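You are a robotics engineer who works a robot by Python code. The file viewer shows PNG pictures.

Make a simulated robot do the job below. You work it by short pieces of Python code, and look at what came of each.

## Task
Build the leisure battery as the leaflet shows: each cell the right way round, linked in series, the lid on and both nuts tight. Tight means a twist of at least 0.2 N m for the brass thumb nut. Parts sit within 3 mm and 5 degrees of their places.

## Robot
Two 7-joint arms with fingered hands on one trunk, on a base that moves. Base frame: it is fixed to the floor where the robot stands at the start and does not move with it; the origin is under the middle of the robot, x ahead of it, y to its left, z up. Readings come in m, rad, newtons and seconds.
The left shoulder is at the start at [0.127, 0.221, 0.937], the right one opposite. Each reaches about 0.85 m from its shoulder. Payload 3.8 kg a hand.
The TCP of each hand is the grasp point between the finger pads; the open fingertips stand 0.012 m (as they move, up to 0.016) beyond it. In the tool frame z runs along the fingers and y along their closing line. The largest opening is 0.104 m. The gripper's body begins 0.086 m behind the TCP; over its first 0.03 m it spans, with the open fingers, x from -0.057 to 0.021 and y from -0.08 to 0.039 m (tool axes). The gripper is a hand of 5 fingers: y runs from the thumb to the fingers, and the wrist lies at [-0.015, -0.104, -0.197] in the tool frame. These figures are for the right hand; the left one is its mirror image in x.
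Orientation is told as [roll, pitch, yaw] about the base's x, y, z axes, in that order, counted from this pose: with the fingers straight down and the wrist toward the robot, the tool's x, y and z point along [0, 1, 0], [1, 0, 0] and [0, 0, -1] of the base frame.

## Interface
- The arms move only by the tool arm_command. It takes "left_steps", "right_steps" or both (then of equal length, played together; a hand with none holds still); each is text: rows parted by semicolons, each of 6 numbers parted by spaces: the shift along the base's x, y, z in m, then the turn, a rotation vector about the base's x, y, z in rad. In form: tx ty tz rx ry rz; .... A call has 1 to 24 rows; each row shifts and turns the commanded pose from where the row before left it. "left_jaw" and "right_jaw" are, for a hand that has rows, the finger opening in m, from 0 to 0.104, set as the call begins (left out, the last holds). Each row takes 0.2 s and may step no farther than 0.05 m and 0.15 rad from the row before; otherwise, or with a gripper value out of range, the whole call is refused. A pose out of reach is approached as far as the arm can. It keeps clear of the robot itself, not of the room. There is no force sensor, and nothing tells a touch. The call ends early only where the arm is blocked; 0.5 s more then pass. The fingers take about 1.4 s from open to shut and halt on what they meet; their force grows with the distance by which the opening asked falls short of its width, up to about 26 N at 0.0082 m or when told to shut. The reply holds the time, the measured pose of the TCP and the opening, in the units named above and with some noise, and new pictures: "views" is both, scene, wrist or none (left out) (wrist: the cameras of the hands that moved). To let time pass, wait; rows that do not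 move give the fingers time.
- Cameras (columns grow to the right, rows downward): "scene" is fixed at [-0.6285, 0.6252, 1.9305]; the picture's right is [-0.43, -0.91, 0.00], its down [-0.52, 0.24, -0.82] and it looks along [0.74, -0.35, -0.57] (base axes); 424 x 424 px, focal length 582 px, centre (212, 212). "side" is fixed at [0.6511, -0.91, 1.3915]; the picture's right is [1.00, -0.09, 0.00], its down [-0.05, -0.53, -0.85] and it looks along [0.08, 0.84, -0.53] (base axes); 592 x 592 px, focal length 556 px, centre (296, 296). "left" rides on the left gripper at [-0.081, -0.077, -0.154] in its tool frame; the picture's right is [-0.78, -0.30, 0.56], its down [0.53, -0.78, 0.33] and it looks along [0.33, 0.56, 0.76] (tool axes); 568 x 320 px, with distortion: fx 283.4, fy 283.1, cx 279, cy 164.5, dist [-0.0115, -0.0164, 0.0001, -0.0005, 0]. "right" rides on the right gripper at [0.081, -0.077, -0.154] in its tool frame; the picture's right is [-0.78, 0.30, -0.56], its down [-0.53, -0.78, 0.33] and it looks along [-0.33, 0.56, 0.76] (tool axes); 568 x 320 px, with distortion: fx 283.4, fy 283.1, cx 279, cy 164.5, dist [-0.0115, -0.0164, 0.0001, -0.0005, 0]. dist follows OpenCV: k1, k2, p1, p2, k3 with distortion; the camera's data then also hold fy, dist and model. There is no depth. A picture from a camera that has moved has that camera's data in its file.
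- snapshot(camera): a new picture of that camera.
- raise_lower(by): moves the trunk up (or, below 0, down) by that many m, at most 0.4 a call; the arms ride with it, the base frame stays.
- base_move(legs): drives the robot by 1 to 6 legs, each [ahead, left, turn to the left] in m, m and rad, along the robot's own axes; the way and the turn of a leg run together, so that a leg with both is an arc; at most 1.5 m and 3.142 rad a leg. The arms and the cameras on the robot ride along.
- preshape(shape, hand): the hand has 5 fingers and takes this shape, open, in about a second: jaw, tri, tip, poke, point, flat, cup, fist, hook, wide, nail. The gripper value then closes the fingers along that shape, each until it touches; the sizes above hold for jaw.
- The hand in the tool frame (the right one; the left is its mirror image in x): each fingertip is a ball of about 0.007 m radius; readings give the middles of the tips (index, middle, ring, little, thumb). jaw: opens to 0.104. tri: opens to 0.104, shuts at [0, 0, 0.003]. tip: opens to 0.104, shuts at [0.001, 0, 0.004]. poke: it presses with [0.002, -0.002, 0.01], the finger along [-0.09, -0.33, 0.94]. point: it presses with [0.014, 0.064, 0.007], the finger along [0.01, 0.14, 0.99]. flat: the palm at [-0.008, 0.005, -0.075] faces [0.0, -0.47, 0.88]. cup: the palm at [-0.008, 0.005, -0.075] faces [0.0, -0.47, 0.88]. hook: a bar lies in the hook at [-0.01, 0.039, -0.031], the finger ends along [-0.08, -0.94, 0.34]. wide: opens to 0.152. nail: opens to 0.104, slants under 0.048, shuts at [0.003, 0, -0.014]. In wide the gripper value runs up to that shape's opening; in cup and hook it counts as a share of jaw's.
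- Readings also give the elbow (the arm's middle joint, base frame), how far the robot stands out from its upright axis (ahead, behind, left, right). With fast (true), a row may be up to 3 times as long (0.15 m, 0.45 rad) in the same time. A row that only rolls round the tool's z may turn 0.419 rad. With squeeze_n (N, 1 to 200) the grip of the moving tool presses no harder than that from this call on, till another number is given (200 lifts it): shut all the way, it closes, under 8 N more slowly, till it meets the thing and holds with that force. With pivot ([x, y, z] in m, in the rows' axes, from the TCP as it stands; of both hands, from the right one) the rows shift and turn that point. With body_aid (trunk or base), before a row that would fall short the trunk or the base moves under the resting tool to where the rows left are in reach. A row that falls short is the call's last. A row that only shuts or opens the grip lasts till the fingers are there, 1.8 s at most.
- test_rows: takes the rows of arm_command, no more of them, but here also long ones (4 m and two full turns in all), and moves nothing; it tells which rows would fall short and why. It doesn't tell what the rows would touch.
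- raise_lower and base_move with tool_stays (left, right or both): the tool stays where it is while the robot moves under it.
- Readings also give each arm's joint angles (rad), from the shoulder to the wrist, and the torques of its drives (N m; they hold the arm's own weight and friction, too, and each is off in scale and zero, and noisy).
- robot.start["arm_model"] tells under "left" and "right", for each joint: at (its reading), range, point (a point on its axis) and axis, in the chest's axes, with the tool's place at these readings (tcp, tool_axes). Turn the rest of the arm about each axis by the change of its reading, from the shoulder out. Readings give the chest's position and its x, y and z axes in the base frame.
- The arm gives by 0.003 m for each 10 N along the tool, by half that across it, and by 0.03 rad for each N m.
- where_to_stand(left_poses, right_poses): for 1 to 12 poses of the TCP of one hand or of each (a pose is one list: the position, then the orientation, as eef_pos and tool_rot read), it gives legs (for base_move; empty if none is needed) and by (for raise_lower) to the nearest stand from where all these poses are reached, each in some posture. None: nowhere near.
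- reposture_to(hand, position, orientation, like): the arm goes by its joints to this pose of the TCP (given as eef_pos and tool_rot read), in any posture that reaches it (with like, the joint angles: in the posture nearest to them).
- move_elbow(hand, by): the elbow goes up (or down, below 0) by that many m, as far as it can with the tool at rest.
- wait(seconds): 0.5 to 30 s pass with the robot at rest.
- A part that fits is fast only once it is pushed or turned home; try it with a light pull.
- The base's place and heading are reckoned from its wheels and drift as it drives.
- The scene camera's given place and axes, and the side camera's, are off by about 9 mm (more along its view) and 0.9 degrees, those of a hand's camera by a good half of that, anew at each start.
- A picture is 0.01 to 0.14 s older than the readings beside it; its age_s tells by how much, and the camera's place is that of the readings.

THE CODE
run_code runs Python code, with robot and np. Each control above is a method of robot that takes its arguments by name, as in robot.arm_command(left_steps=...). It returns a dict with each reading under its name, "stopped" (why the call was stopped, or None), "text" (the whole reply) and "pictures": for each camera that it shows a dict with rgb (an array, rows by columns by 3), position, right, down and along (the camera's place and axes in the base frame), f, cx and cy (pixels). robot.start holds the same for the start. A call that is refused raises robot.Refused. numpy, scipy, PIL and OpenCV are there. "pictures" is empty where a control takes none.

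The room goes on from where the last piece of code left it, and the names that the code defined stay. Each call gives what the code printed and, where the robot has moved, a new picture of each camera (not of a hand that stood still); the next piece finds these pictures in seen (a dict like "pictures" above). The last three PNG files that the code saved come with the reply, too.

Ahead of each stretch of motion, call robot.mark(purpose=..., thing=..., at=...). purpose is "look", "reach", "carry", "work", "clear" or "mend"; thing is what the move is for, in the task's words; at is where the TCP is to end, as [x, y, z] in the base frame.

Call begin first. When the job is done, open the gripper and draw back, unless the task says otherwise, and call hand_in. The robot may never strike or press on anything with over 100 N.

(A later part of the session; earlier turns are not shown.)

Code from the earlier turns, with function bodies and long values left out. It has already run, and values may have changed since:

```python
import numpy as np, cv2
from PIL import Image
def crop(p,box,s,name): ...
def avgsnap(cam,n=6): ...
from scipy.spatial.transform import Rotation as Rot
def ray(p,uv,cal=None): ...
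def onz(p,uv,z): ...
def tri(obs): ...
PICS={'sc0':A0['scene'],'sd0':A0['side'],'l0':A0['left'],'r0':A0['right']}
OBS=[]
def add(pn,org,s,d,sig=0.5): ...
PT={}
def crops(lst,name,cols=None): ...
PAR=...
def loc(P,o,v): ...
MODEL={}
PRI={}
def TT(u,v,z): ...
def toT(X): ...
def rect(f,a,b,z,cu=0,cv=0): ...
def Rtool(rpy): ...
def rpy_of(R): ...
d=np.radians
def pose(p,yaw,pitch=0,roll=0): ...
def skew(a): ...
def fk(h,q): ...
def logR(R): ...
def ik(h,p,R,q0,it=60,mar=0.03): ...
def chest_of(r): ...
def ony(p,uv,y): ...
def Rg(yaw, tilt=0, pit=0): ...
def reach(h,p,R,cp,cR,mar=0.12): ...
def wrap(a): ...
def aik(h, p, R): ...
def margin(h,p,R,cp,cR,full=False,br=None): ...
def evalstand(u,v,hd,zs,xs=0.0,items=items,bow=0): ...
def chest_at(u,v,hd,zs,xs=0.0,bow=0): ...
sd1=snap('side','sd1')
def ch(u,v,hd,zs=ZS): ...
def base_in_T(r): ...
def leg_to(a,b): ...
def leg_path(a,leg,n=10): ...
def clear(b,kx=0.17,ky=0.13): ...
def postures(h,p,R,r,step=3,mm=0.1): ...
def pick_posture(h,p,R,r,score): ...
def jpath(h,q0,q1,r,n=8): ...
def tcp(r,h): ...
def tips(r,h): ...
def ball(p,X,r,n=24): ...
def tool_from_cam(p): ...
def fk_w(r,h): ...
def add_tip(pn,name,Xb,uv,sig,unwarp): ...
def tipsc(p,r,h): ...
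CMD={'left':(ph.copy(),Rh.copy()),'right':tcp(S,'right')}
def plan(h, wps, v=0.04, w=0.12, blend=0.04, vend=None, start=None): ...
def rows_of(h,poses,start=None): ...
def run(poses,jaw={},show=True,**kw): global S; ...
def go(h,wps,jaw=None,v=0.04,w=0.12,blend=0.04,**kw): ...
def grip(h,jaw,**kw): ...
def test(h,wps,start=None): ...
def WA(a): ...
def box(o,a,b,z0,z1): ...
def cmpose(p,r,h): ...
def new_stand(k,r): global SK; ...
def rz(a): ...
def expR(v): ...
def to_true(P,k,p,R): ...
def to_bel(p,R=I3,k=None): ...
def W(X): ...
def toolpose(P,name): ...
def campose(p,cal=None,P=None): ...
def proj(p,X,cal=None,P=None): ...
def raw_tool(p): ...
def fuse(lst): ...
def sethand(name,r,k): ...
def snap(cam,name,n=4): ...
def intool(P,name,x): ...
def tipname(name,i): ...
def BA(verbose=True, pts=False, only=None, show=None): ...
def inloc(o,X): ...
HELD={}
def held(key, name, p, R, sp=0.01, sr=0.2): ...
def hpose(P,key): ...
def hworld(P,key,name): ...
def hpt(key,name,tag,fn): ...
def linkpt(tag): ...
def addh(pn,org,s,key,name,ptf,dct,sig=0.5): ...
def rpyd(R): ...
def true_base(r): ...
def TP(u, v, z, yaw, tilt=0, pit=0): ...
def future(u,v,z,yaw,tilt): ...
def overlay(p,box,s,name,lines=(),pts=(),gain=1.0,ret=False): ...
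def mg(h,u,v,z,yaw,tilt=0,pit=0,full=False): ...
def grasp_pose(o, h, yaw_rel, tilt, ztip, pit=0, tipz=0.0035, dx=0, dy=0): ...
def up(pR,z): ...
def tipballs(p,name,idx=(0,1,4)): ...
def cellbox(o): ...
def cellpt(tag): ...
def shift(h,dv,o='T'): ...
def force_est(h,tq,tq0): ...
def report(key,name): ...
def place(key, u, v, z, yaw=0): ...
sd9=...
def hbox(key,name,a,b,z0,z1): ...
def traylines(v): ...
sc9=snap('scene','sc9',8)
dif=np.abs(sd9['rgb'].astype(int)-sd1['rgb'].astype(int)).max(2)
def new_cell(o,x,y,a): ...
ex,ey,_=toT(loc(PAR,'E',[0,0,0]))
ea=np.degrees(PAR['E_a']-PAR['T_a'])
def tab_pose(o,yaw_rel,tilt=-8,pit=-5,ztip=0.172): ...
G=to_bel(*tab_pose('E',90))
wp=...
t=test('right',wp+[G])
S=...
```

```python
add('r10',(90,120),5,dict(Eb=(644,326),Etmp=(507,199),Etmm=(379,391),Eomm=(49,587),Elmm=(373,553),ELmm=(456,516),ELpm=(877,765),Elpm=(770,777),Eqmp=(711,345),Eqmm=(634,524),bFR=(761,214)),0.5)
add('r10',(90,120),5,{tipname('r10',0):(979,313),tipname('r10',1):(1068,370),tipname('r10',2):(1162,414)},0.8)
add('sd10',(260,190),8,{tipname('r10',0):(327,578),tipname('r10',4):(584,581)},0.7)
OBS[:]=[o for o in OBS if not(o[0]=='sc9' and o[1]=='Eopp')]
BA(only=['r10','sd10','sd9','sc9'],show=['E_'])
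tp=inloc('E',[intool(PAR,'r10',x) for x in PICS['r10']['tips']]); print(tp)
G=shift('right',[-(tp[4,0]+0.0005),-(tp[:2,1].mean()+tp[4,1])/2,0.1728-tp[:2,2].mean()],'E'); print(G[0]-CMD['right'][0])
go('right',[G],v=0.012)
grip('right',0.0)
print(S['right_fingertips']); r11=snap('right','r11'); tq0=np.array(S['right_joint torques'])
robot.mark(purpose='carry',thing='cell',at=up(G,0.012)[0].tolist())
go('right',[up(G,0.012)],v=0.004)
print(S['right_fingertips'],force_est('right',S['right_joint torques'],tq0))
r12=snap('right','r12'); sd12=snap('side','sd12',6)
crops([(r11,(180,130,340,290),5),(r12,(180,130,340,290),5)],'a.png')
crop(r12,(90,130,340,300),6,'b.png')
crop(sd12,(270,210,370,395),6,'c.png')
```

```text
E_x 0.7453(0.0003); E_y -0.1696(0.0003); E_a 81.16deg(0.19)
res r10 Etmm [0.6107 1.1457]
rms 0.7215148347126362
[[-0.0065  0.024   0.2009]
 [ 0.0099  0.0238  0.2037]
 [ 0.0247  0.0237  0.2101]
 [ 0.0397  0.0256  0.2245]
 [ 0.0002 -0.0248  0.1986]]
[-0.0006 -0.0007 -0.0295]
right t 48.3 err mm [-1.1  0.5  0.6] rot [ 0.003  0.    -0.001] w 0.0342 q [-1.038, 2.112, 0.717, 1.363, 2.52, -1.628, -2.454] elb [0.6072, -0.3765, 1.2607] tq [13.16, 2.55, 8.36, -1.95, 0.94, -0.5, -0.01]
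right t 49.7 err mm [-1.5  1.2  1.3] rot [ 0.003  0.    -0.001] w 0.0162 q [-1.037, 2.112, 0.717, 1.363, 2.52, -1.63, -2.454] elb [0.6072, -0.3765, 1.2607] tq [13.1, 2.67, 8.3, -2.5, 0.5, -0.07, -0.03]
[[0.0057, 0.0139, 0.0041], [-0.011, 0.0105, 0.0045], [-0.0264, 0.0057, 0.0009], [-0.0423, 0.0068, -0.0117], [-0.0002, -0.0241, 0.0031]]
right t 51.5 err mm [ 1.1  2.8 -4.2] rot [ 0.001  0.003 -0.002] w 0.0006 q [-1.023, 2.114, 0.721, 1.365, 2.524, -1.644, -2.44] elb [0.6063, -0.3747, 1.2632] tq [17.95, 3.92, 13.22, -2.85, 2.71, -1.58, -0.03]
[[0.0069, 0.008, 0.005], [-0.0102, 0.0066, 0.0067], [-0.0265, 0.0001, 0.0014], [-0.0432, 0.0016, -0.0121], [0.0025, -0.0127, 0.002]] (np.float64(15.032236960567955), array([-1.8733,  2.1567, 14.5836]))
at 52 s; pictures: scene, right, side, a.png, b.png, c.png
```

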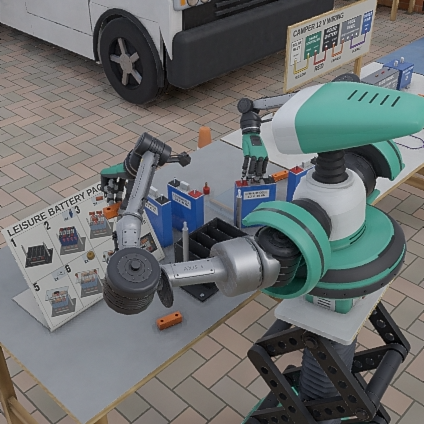

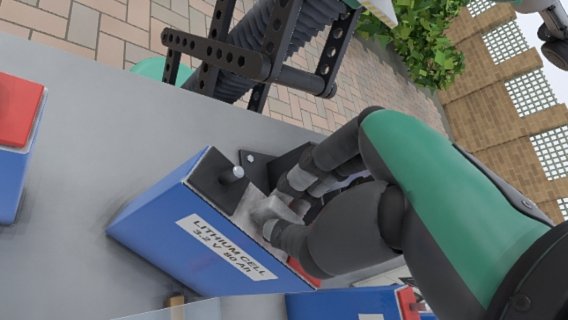

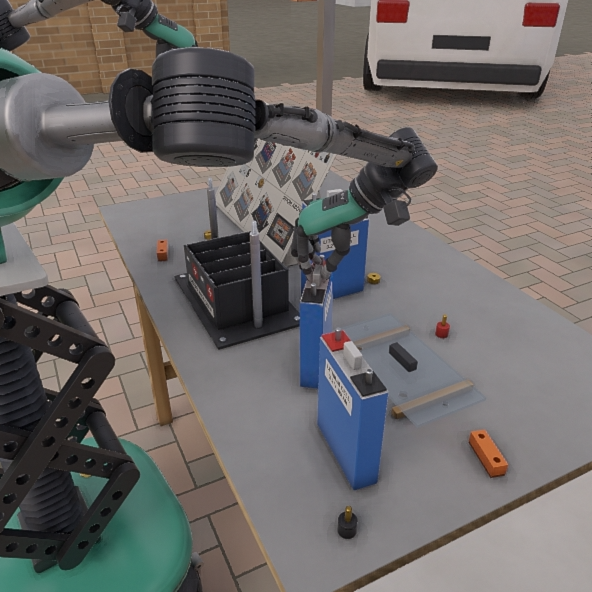

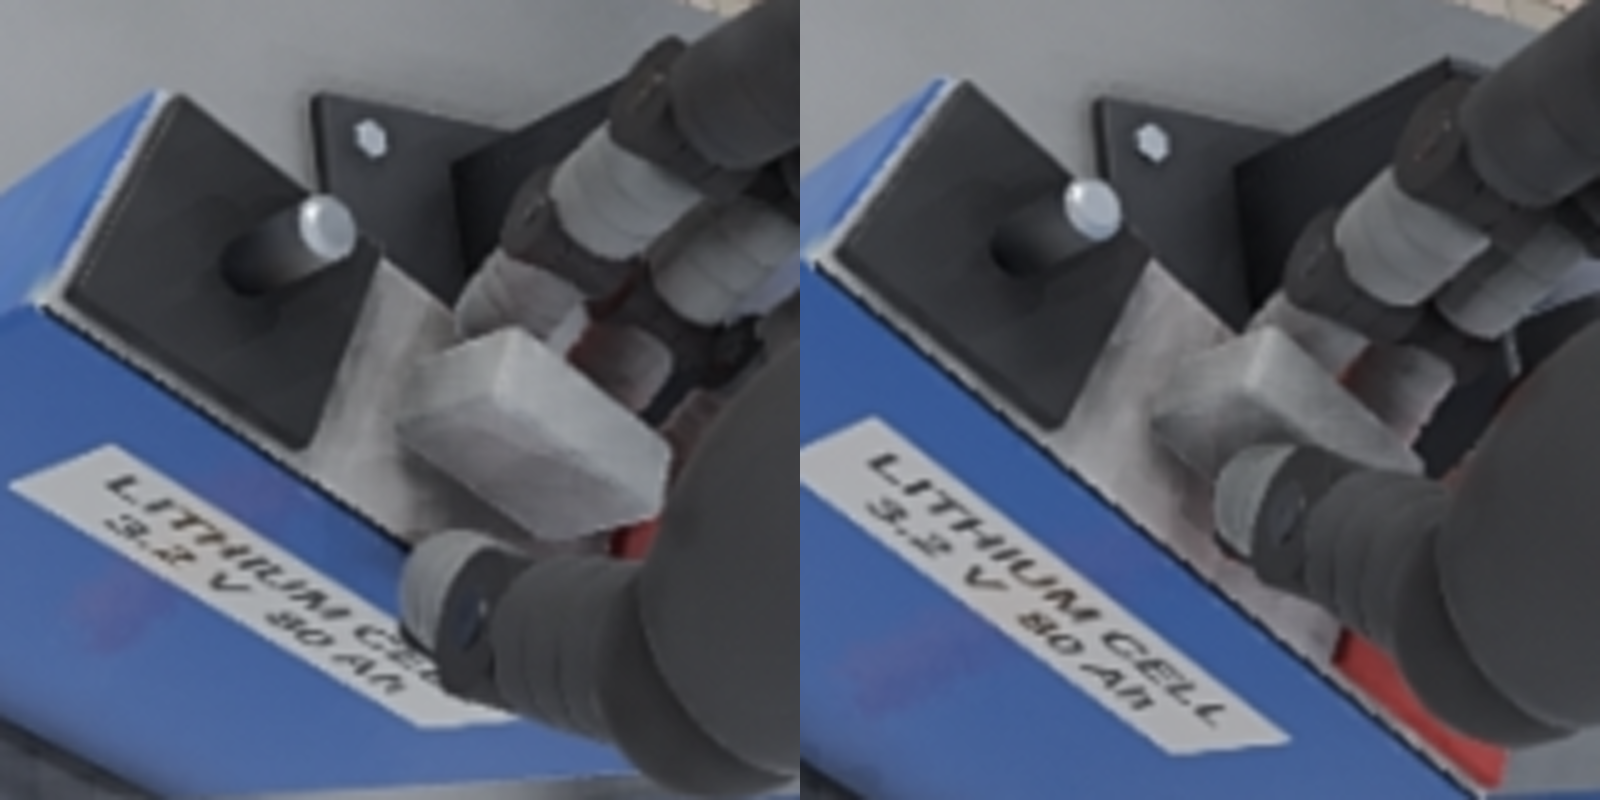

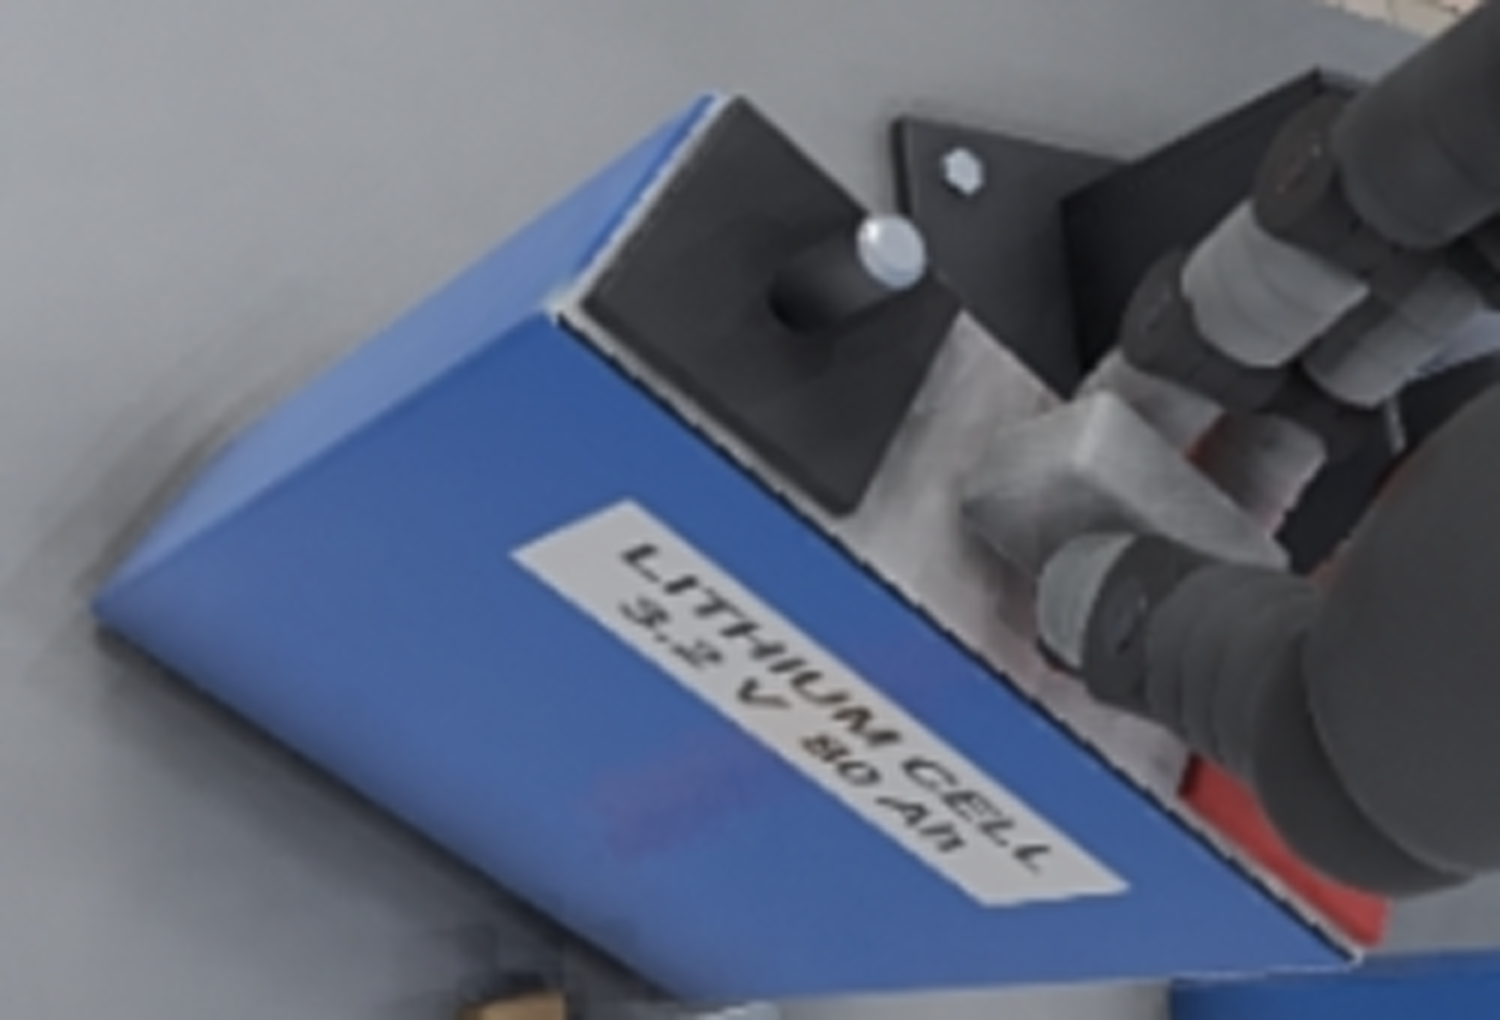

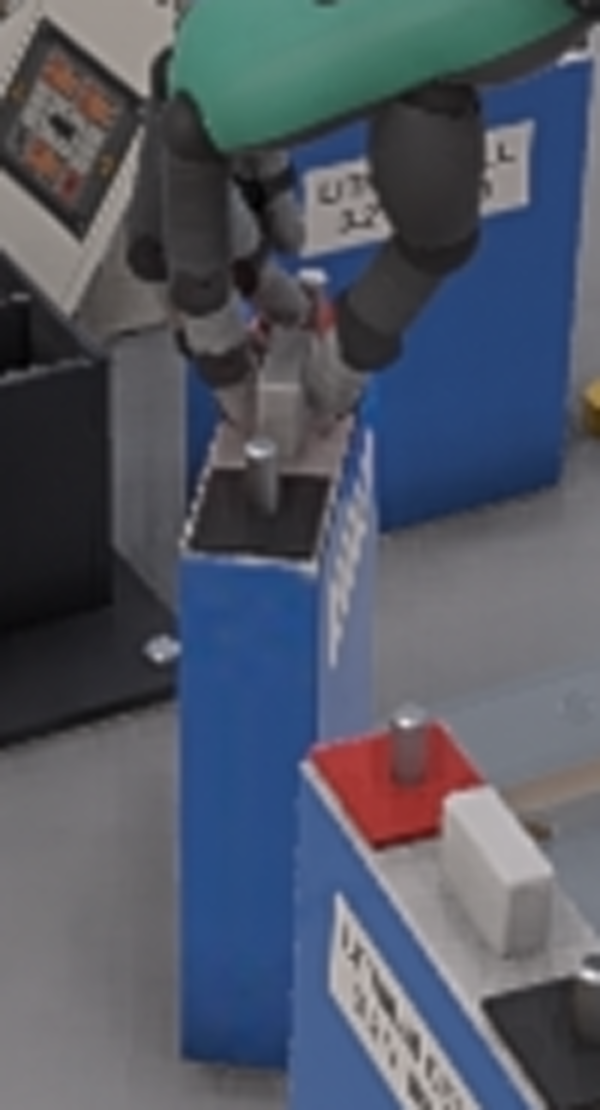

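```python
held('hE','r12',loc(PAR,'E',[0,0,0.006]),rz(PAR['E_a']-d(8)))
addh('r12',(90,130),6,'hE','r12',cellpt,dict(b=(892,249),tmp=(720,90),tmm=(545,308),omm=(90,607),tpm=(1362,962),lmm=(508,555),Lmm=(631,497),Lpm=(1134,887),lpm=(991,908),qmp=(962,310),qmm=(853,510)),0.5)
addh('sd12',(270,210),6,'hE','r12',cellpt,dict(b=(262,447),r=(313,277),tmp=(180,556),tmm=(317,567),omp=(182,1059)),0.5)
BA(only=['r12','sd12'],show=['hE@']); report('hE','r12')
p,R=hworld(PAR,'hE','r12'); t,Rt=toolpose(PAR,'r12'); print((t+PICS['r12']['tips']@Rt.T-p)@R)
```

```text
hE@0 0.0009(0.0004); hE@1 -0.0035(0.0004); hE@2 -0.0052(0.0004); hE@3 -0.0093(0.0030); hE@4 -0.0025(0.0025); hE@5 0.0348(0.0033)
res r12 hE_r12_tmm [0.8964 0.7828]
res r12 hE_r12_qmp [ 0.3688 -1.216 ]
rms 0.8962550942813096
obj in T [ 0.0507 -0.2483  0.0005] rpy in T [-0.5409 -0.1212 53.5497]
tips in obj
 [[-0.007   0.0095  0.1771]
 [ 0.0103  0.0101  0.1777]
 [-0.0005 -0.0108  0.1786]]
[[-0.007   0.0095  0.1771]
 [ 0.0103  0.0101  0.1777]
 [ 0.0264  0.0048  0.1845]
 [ 0.041   0.0065  0.2003]
 [-0.0005 -0.0108  0.1786]]
at 52 s; pictures: none, as the robot has not moved
```

```python
robot.mark(purpose='mend',thing='cell',at=up(G,0.002)[0].tolist())
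go('right',[up(G,0.0065)],v=0.004)
run({'right':[up(G,0.0065)]*2+[up(G,0.005),up(G,0.003),up(G,0.0018)]},{'right':0.019})
print(S['right_fingertips']); r13=snap('right','r13')
print(((lambda t,Rt:(t+PICS['r13']['tips']@Rt.T-p)@R)(*toolpose(PAR,'r13'))))
grip('right',0.0)
print(S['right_fingertips']); r14=snap('right','r14')
crops([(r13,(180,130,340,290),5),(r14,(180,130,340,290),5)],'a.png')
```

```text
right t 52.1 err mm [1.  2.9 0.8] rot [ 0.004  0.003 -0.002] w 0.0003 q [-1.028, 2.115, 0.723, 1.361, 2.525, -1.642, -2.443] elb [0.6064, -0.3726, 1.2605] tq [13.4, 3.18, 9.41, -2.01, 1.43, -0.71, -0.04]
right t 54.3 err mm [-0.7  2.2  2.4] rot [ 0.    -0.003 -0.005] w 0.02 q [-1.031, 2.114, 0.721, 1.365, 2.52, -1.635, -2.443] elb [0.6064, -0.3726, 1.2605] tq [11.93, 2.74, 7.64, -1.25, 1.05, -0.3, -0.04]
[[0.0064, 0.0168, 0.004], [-0.0108, 0.0171, 0.0041], [-0.027, 0.0171, 0.0003], [-0.0423, 0.0178, -0.0116], [0.0001, -0.0175, 0.003]]
[[-0.0083  0.0191  0.1753]
 [ 0.0086  0.0212  0.1776]
 [ 0.024   0.0225  0.1836]
 [ 0.0375  0.0235  0.1975]
 [ 0.0018 -0.0142  0.1739]]
right t 55.7 err mm [-0.3  3.4  2.6] rot [ 0.001  0.    -0.005] w 0.0044 q [-1.031, 2.115, 0.721, 1.363, 2.522, -1.634, -2.443] elb [0.6073, -0.378, 1.261] tq [10.48, 3.07, 7.2, -1.65, 0.56, -1.06, 0.02]
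[[0.009, 0.006, 0.0051], [-0.0114, 0.0067, 0.0036], [-0.0276, 0.0004, -0.0005], [-0.0431, 0.0031, -0.0113], [0.0009, -0.0155, 0.0032]]
at 56 s; pictures: scene, right, side, a.png
```

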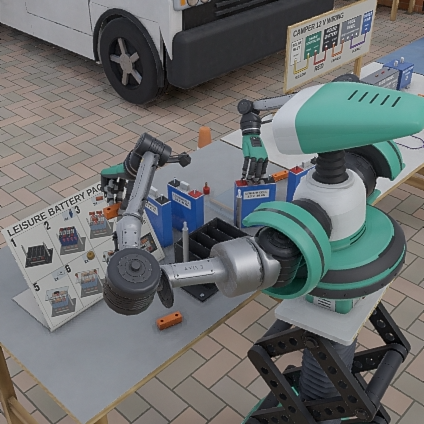

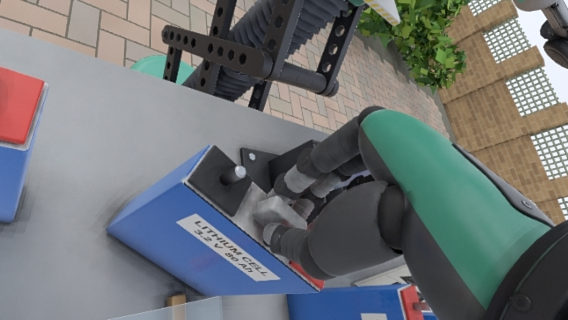

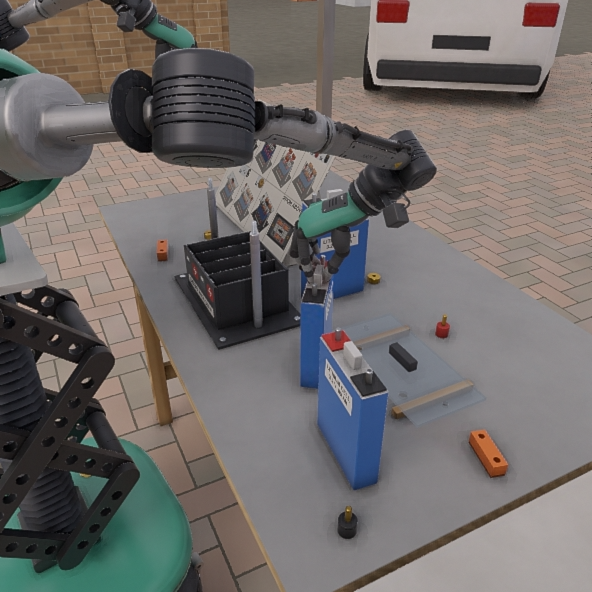

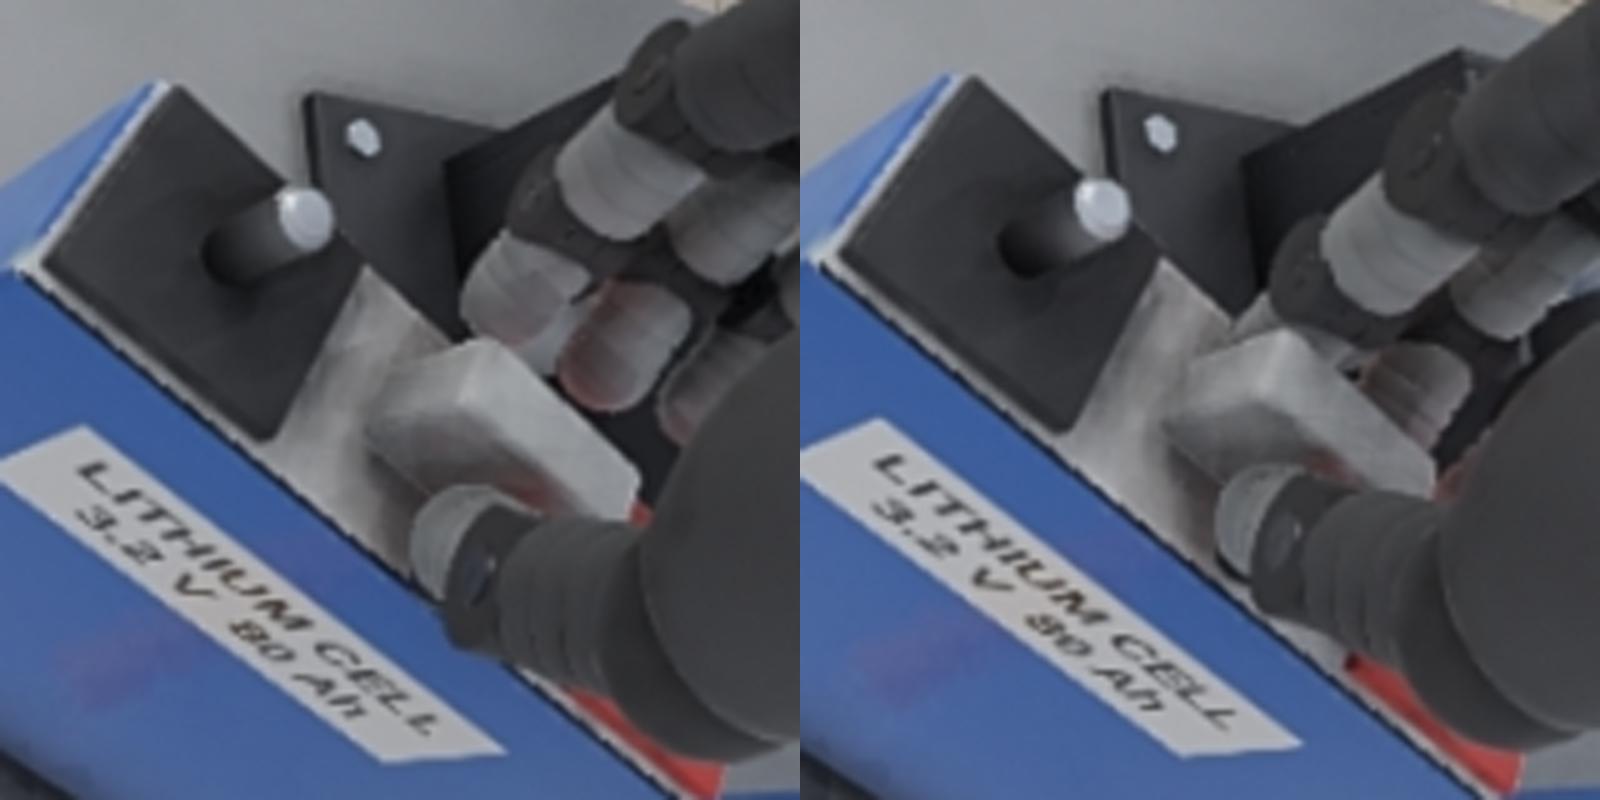

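```python
tq0=np.array([12.5,2.7,8.0,-1.7,1.0,-0.4,0])
robot.mark(purpose='carry',thing='cell',at=up(G,0.02)[0].tolist())
go('right',[up(G,0.02)],v=0.004)
print(S['right_fingertips'],force_est('right',S['right_joint torques'],tq0))
r15=snap('right','r15'); sd15=snap('side','sd15',6)
# template tracking of held points between hand pictures
def track(pa,pb,uvs,half=7,search=8,guess=None):
    out=[]
    up_=4
    A=cv2.resize(pa['rgb'],None,fx=up_,fy=up_,interpolation=cv2.INTER_CUBIC).astype(np.float32); B=cv2.resize(pb['rgb'],None,fx=up_,fy=up_,interpolation=cv2.INTER_CUBIC).astype(np.float32)
    for i,uv in enumerate(uvs):
        g=uv if guess is None else guess[i]
        n=2*half*up_+1; T=cv2.getRectSubPix(A,(n,n),tuple(float(x) for x in np.array(uv)*up_-.5)); m=n+2*search*up_
        Wn=cv2.getRectSubPix(B,(m,m),tuple(float(x) for x in np.array(g)*up_-.5))
        c=cv2.matchTemplate(Wn,T,cv2.TM_CCOEFF_NORMED); y,x=np.unravel_index(c.argmax(),c.shape); dx=dy=0
        if 0<x<c.shape[1]-1: dx=.5*(c[y,x-1]-c[y,x+1])/(c[y,x-1]-2*c[y,x]+c[y,x+1])
        if 0<y<c.shape[0]-1: dy=.5*(c[y-1,x]-c[y+1,x])/(c[y-1,x]-2*c[y,x]+c[y+1,x])
        out.append((np.array(g)+(np.array([x+dx,y+dy])-search*up_)/up_,c.max()))
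    return out
def refit(key,name,key0,name0,ptf,tags,thr=0.8,half=6,search=10,sig=0.5):
    # carry the hand-picked points of picture name0 over to picture name by template matching
    ob={o[1].split('_')[-1]:o[2] for o in OBS if o[0]==name0 and o[1].startswith(f'{key0}_{name0}_')}
    tags=[t for t in tags if t in ob]; res=track(PICS[name0],PICS[name],[ob[t] for t in tags],half,search)
    HELD[key]=hpose(PAR,key0)
    for i in range(6): PAR[key+'@%d'%i]=0.; PRI[key+'@%d'%i]=(0,.01 if i<3 else .2)
    print({t:(np.round(uv-ob[t],1).tolist(),round(float(c),2)) for t,(uv,c) in zip(tags,res)})
    addh(name,(0,0),1,key,name,ptf,{t:uv for t,(uv,c) in zip(tags,res) if c>thr},sig)
    BA(only=[name],show=[key+'@'])
CT=['b','r','tmp','tmm','omm','tpm','lmm','Lmm','Lpm','lpm','qmp','qmm']
refit('hE2','r15','hE','r12',cellpt,CT); report('hE2','r15')
crops([(r12,(180,130,340,290),5),(r15,(180,130,340,290),5)],'a.png')
```

```text
right t 58.0 err mm [-0.7  1.9 -0. ] rot [ 0.     0.003 -0.003] w 0.0 q [-0.993, 2.1, 0.724, 1.381, 2.52, -1.667, -2.417] elb [0.602, -0.3781, 1.2628] tq [19.78, 4.47, 14.0, -2.94, 3.11, -1.68, 0.1]
[[0.0068, 0.0071, 0.0045], [-0.0119, 0.0069, 0.0038], [-0.0276, 0.0004, -0.0005], [-0.043, 0.0015, -0.0124], [-0.0003, -0.0148, 0.0029]] (np.float64(20.37995995029605), array([ 0.7614,  2.1461, 18.8624]))
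{'b': ([1.8, 2.3], 0.96), 'tmp': ([0.5, 1.9], 0.98), 'tmm': ([1.2, 3.7], 0.98), 'omm': ([-1.6, 3.2], 0.89), 'tpm': ([3.2, -0.4], 0.95), 'lmm': ([1.3, 3.0], 1.0), 'Lmm': ([1.7, 3.0], 1.0), 'Lpm': ([2.9, 0.3], 0.97), 'lpm': ([2.1, 0.4], 0.99), 'qmp': ([1.6, 1.5], 0.98), 'qmm': ([2.3, 2.6], 0.99)}
hE2@0 0.0002(0.0005); hE2@1 -0.0018(0.0005); hE2@2 0.0018(0.0005); hE2@3 -0.0063(0.0035); hE2@4 0.0044(0.0026); hE2@5 0.0284(0.0035)
res r15 hE2_r15_tmm [1.044 0.818]
res r15 hE2_r15_qmp [ 0.1621 -1.3945]
rms 1.0678229482348438
obj in T [ 0.05   -0.25    0.0149] rpy in T [-0.8788  0.2226 55.182 ]
tips in obj
 [[-0.0076  0.0095  0.1757]
 [ 0.0108  0.0106  0.1791]
 [ 0.0013 -0.0119  0.176 ]]
at 58 s; pictures: scene, right, side, a.png
```

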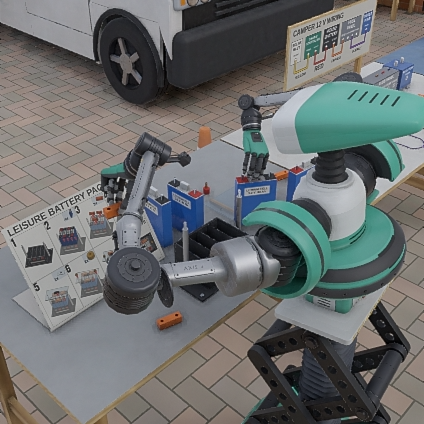

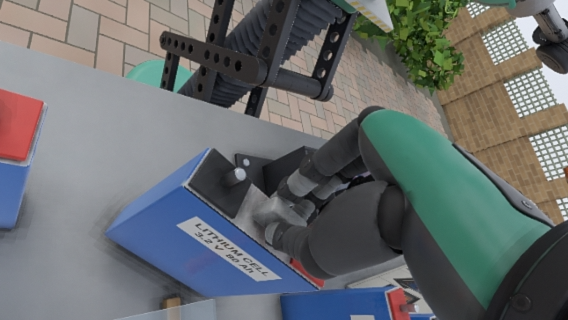

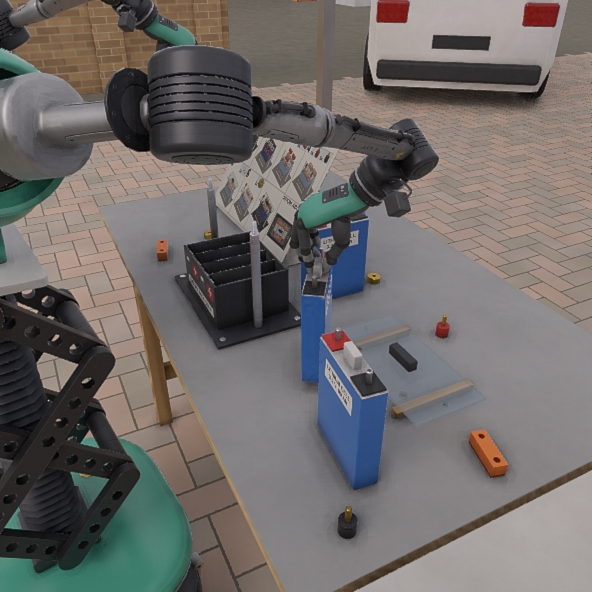

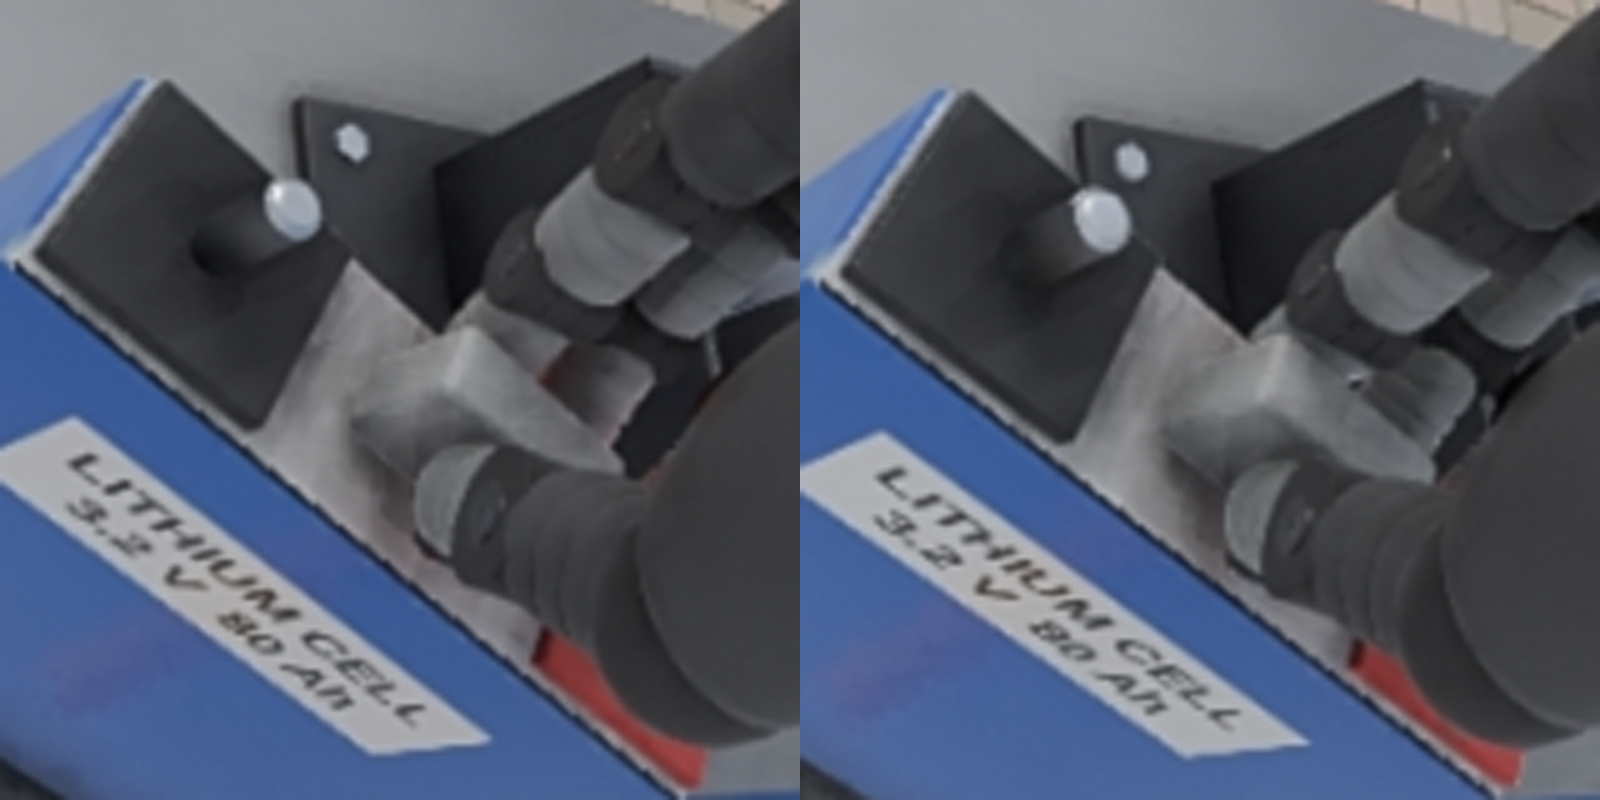

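```python
wp=[place('hE2',0.0,-.19,.018)]
t=test('right',wp+[place('hE2',0,-.185,.235),place('hE2',0,-.022,.235),place('hE2',0,-.022,.006)])
if 'every row' in t:
    robot.mark(purpose='carry',thing='cell',at=place('hE2',0,-.022,.006)[0].tolist())
    go('right',wp,v=0.014,w=0.07)
    print(S['right_fingertips'])
    r16=snap('right','r16')
    refit('hE3','r16','hE','r12',cellpt,CT); report('hE3','r16')
    print([PAR['hE3@%d'%i]-PAR['hE2@%d'%i] for i in range(6)])
crops([(r15,(180,130,340,290),5),(r16,(180,130,340,290),5)],'a.png')
```

```text
every row is in reach
right fingertips at the last pose, as now bent (base frame): [[0.605, 0.031, 0.963], [0.622, 0.038, 0.966], [0.637, 0.039, 0.972], [0.65, 0.045, 0.986], [0.62, 0.015, 0.963]]
right t 61.5 err mm [-1.4 -0.4 -0.1] rot [-0.001  0.006  0.   ] w 0.0 q [-0.661, 1.482, 0.66, 2.044, 2.14, -1.107, -1.312] elb [0.5074, -0.4957, 1.1821] tq [12.03, 5.98, 16.59, 0.76, 3.27, 1.33, 0.06]
[[0.0063, 0.0063, 0.0052], [-0.0119, 0.0069, 0.0038], [-0.0276, 0.0004, -0.0005], [-0.043, 0.0015, -0.0124], [0.0004, -0.0147, 0.0032]]
{'b': ([-0.2, 6.0], 0.89), 'tmp': ([-9.4, -1.9], 0.52), 'tmm': ([-0.8, 10.0], 0.87), 'omm': ([-4.2, 7.0], 0.83), 'tpm': ([4.7, -3.5], 0.41), 'lmm': ([0.6, 6.6], 0.99), 'Lmm': ([1.0, 7.2], 1.0), 'Lpm': ([3.4, -1.7], 0.99), 'lpm': ([3.2, -1.7], 0.99), 'qmp': ([-0.1, 3.0], 0.81), 'qmm': ([1.9, 6.0], 0.98)}
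hE3@0 -0.0003(0.0005); hE3@1 -0.0021(0.0005); hE3@2 0.0012(0.0008); hE3@3 -0.0059(0.0036); hE3@4 0.0088(0.0027); hE3@5 0.0812(0.0042)
res r16 hE3_r16_tmm [1.0042 0.673 ]
res r16 hE3_r16_qmp [-0.1328 -1.3771]
rms 1.1643775805376302
obj in T [-0.0014 -0.1897  0.018 ] rpy in T [0.0689 0.4637 3.0394]
tips in obj
 [[-0.0066  0.0095  0.1756]
 [ 0.0112  0.0104  0.1797]
 [-0.0002 -0.0114  0.1763]]
[np.float64(-0.0005595474683479996), np.float64(-0.0003161972473118234), np.float64(-0.000630168462698449), np.float64(0.00039343299222783113), np.float64(0.004399337777023144), np.float64(0.05280316534330571)]
at 62 s; pictures: scene, right, side, a.png
```

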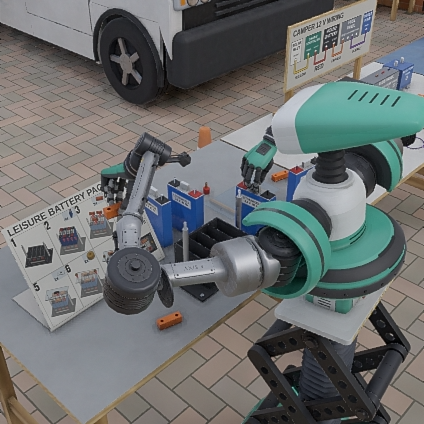

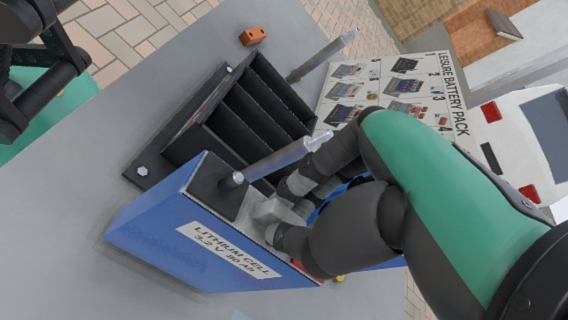

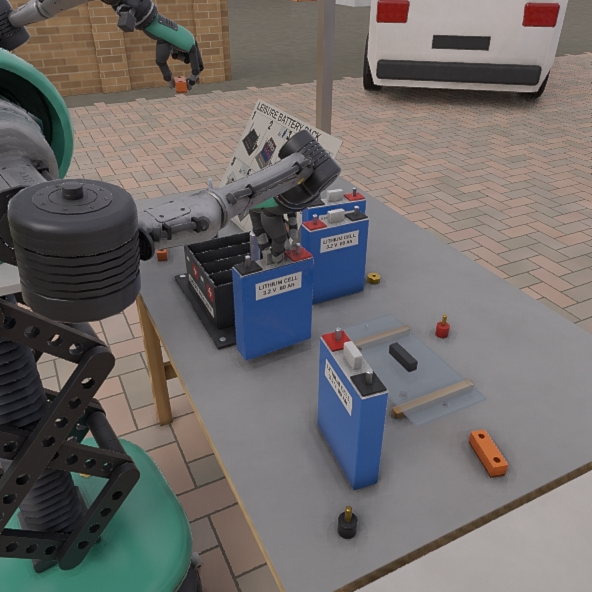

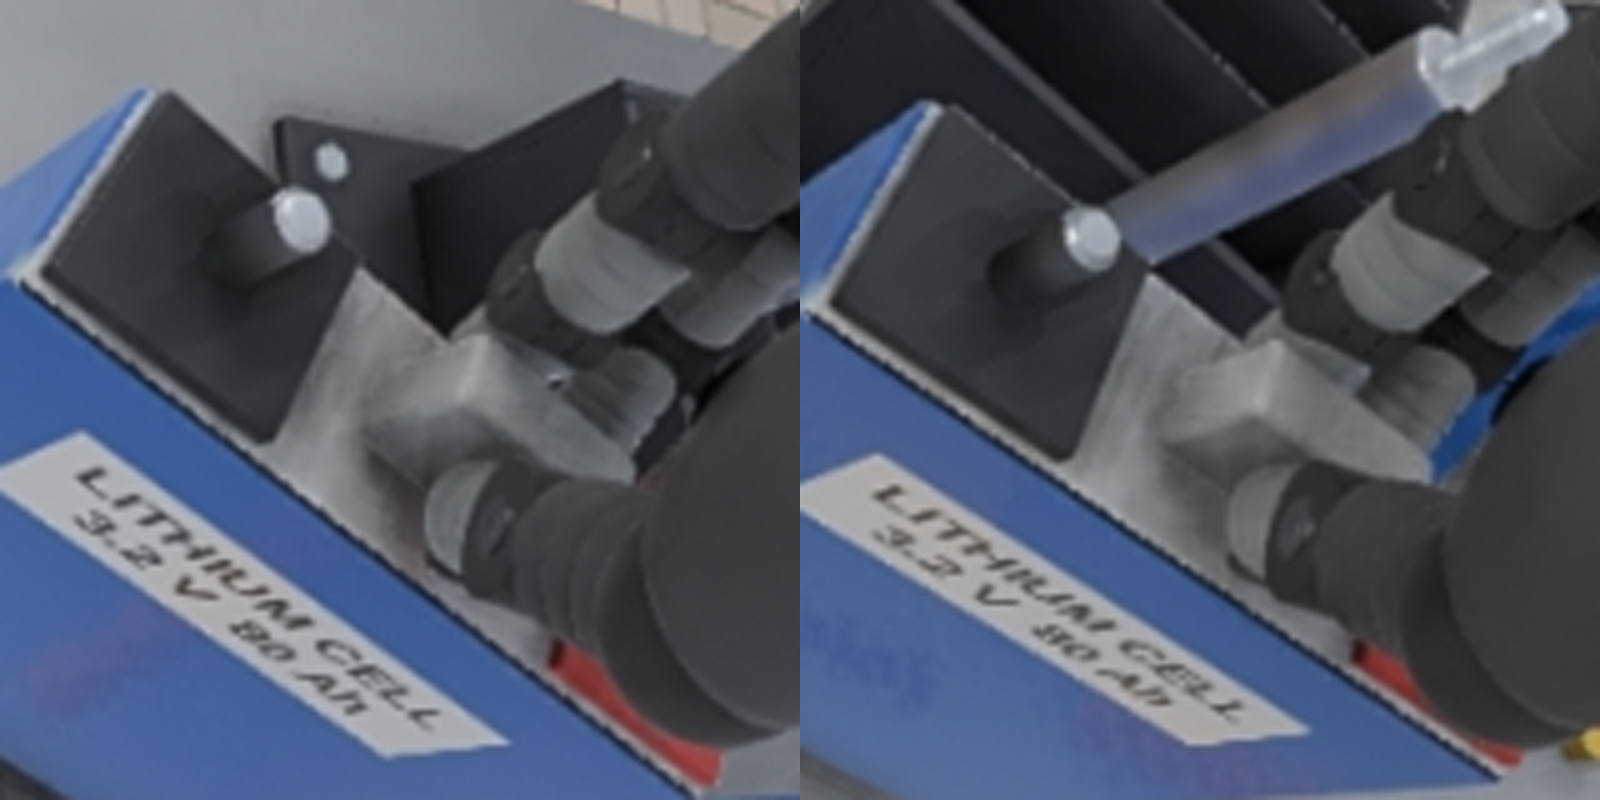

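```python
S=robot.wait(seconds=4); print(S['time'],S['right_fingertips'])
r17=snap('right','r17')
CT2=['b','lmm','Lmm','Lpm','lpm','qmm','tmm','omm']
refit('hE4','r17','hE3','r16',cellpt,CT2); report('hE4','r17')
crops([(r16,(180,130,340,290),5),(r17,(180,130,340,290),5)],'a.png')
```

```text
65.5 [[0.0054, 0.0049, 0.0054], [-0.0101, 0.0059, 0.0046], [-0.0276, 0.0004, -0.0005], [-0.043, 0.0015, -0.0124], [0.0004, -0.0147, 0.0032]]
{'b': ([-2.7, 2.3], 0.98), 'lmm': ([-1.0, 3.2], 0.99), 'Lmm': ([-1.2, 3.0], 1.0), 'Lpm': ([0.3, -0.8], 0.99), 'lpm': ([0.0, -0.7], 0.99), 'qmm': ([-1.4, 2.0], 0.99), 'tmm': ([-2.6, 4.2], 0.97), 'omm': ([-1.2, 4.2], 0.97)}
hE4@0 0.0007(0.0005); hE4@1 -0.0013(0.0004); hE4@2 -0.0007(0.0008); hE4@3 -0.0062(0.0035); hE4@4 -0.0073(0.0026); hE4@5 0.0337(0.0039)
res r17 hE4_r17_lmm [-0.9892 -0.6589]
res r17 hE4_r17_Lmm [-1.1814 -0.1347]
rms 1.0753165062763306
obj in T [-0.0008 -0.1907  0.017 ] rpy in T [-0.2375  0.0825  5.0271]
tips in obj
 [[-0.0047  0.0085  0.1762]
 [ 0.0105  0.0093  0.1793]
 [ 0.     -0.0112  0.1769]]
at 66 s; pictures: scene, side, a.png
```

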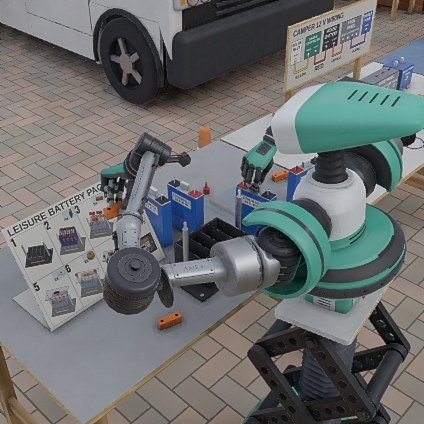

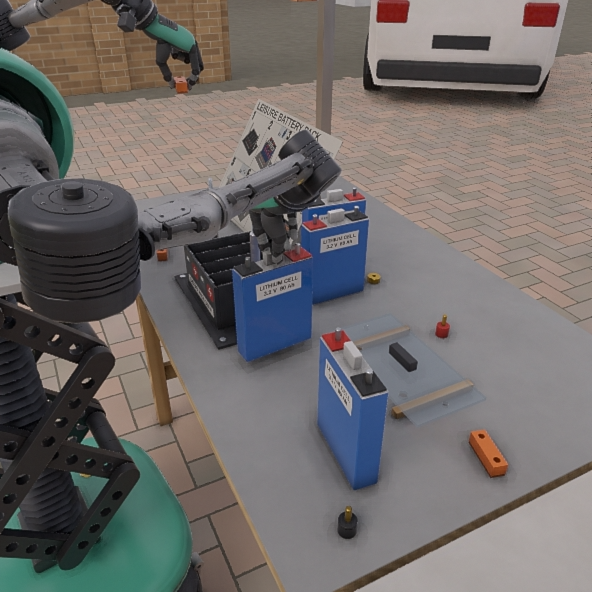

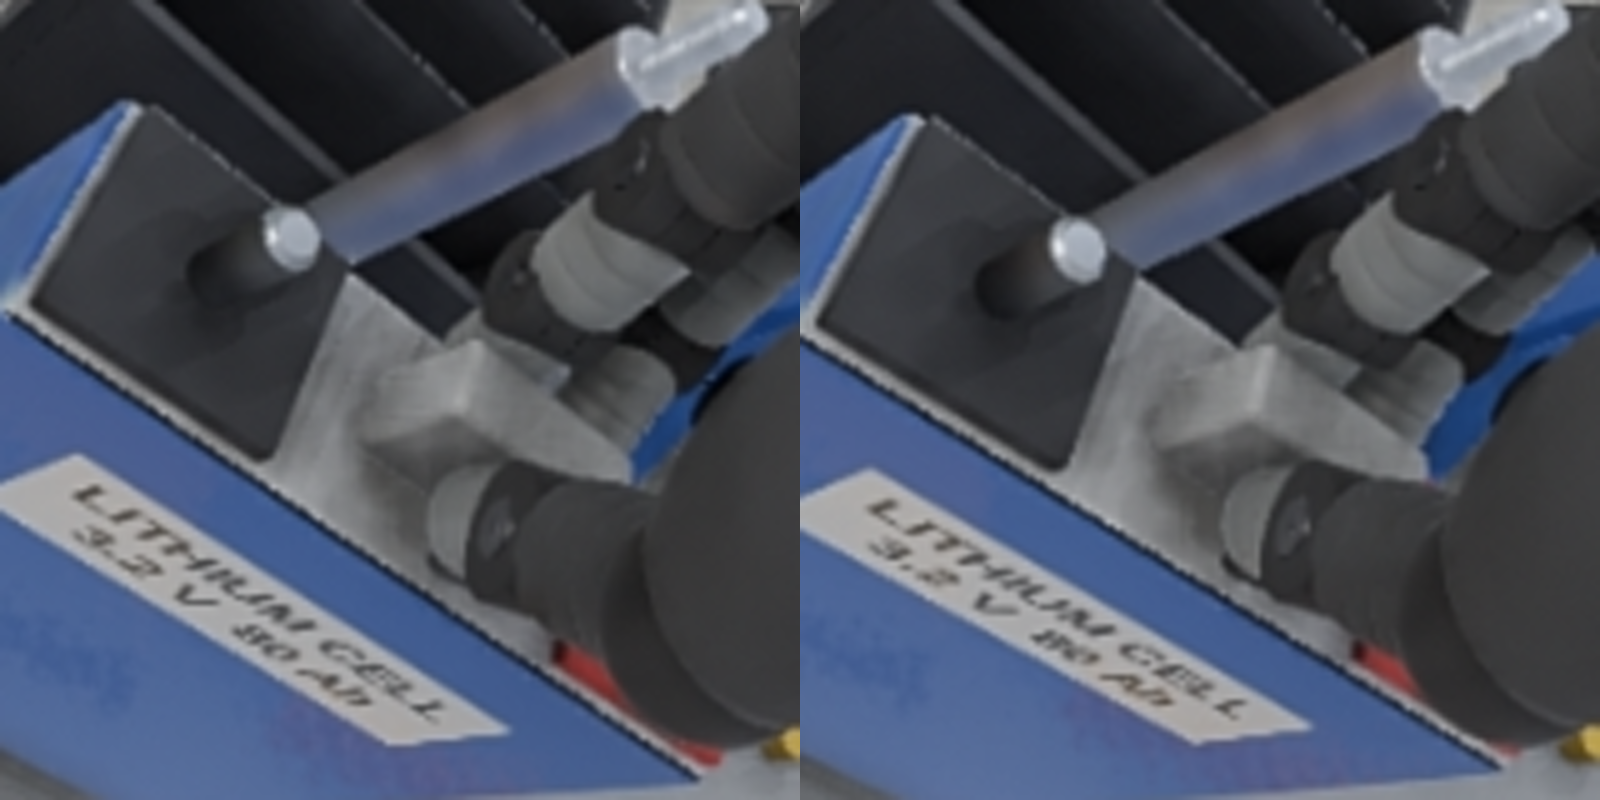

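```python
go('right',[place('hE4',0,-.17,.232,-1)],v=0.02)
print(S['right_fingertips'])
r18=snap('right','r18')
refit('hE5','r18','hE4','r17',cellpt,CT2); report('hE5','r18')
crops([(r17,(180,130,340,290),5),(r18,(180,130,340,290),5)],'a.png')
```

```text
right t 68.5 err mm [1.4 0.6 2.6] rot [-0.002  0.002  0.003] w 0.0 q [-0.333, 1.686, 0.892, 1.953, 2.356, -1.367, -0.888] elb [0.5259, -0.4777, 1.2487] tq [13.36, 6.92, 15.99, -3.85, 2.56, 2.18, 0.01]
[[0.0055, 0.0057, 0.0057], [-0.0101, 0.0059, 0.0046], [-0.0276, 0.0004, -0.0005], [-0.043, 0.0015, -0.0124], [0.0011, -0.0152, 0.0031]]
{'b': ([0.0, -2.0], 0.88), 'lmm': ([-0.7, -2.7], 0.99), 'Lmm': ([-0.9, -2.6], 1.0), 'Lpm': ([-1.8, 0.8], 0.99), 'lpm': ([-1.4, 0.8], 0.99), 'qmm': ([-0.9, -1.9], 0.99), 'tmm': ([-0.2, -3.8], 0.97), 'omm': ([-5.3, -6.2], 0.41)}
hE5@0 0.0009(0.0011); hE5@1 0.0008(0.0010); hE5@2 -0.0012(0.0010); hE5@3 0.0014(0.0081); hE5@4 -0.0055(0.0049); hE5@5 -0.0344(0.0051)
res r18 hE5_r18_tmm [1.167  0.6409]
rms 0.9592699372843548
obj in T [ 0.0021 -0.1693  0.2342] rpy in T [-0.0383 -0.2998 -2.848 ]
tips in obj
 [[-0.005   0.0086  0.1772]
 [ 0.0103  0.0091  0.1804]
 [-0.0002 -0.0123  0.1781]]
at 69 s; pictures: scene, right, side, a.png
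```

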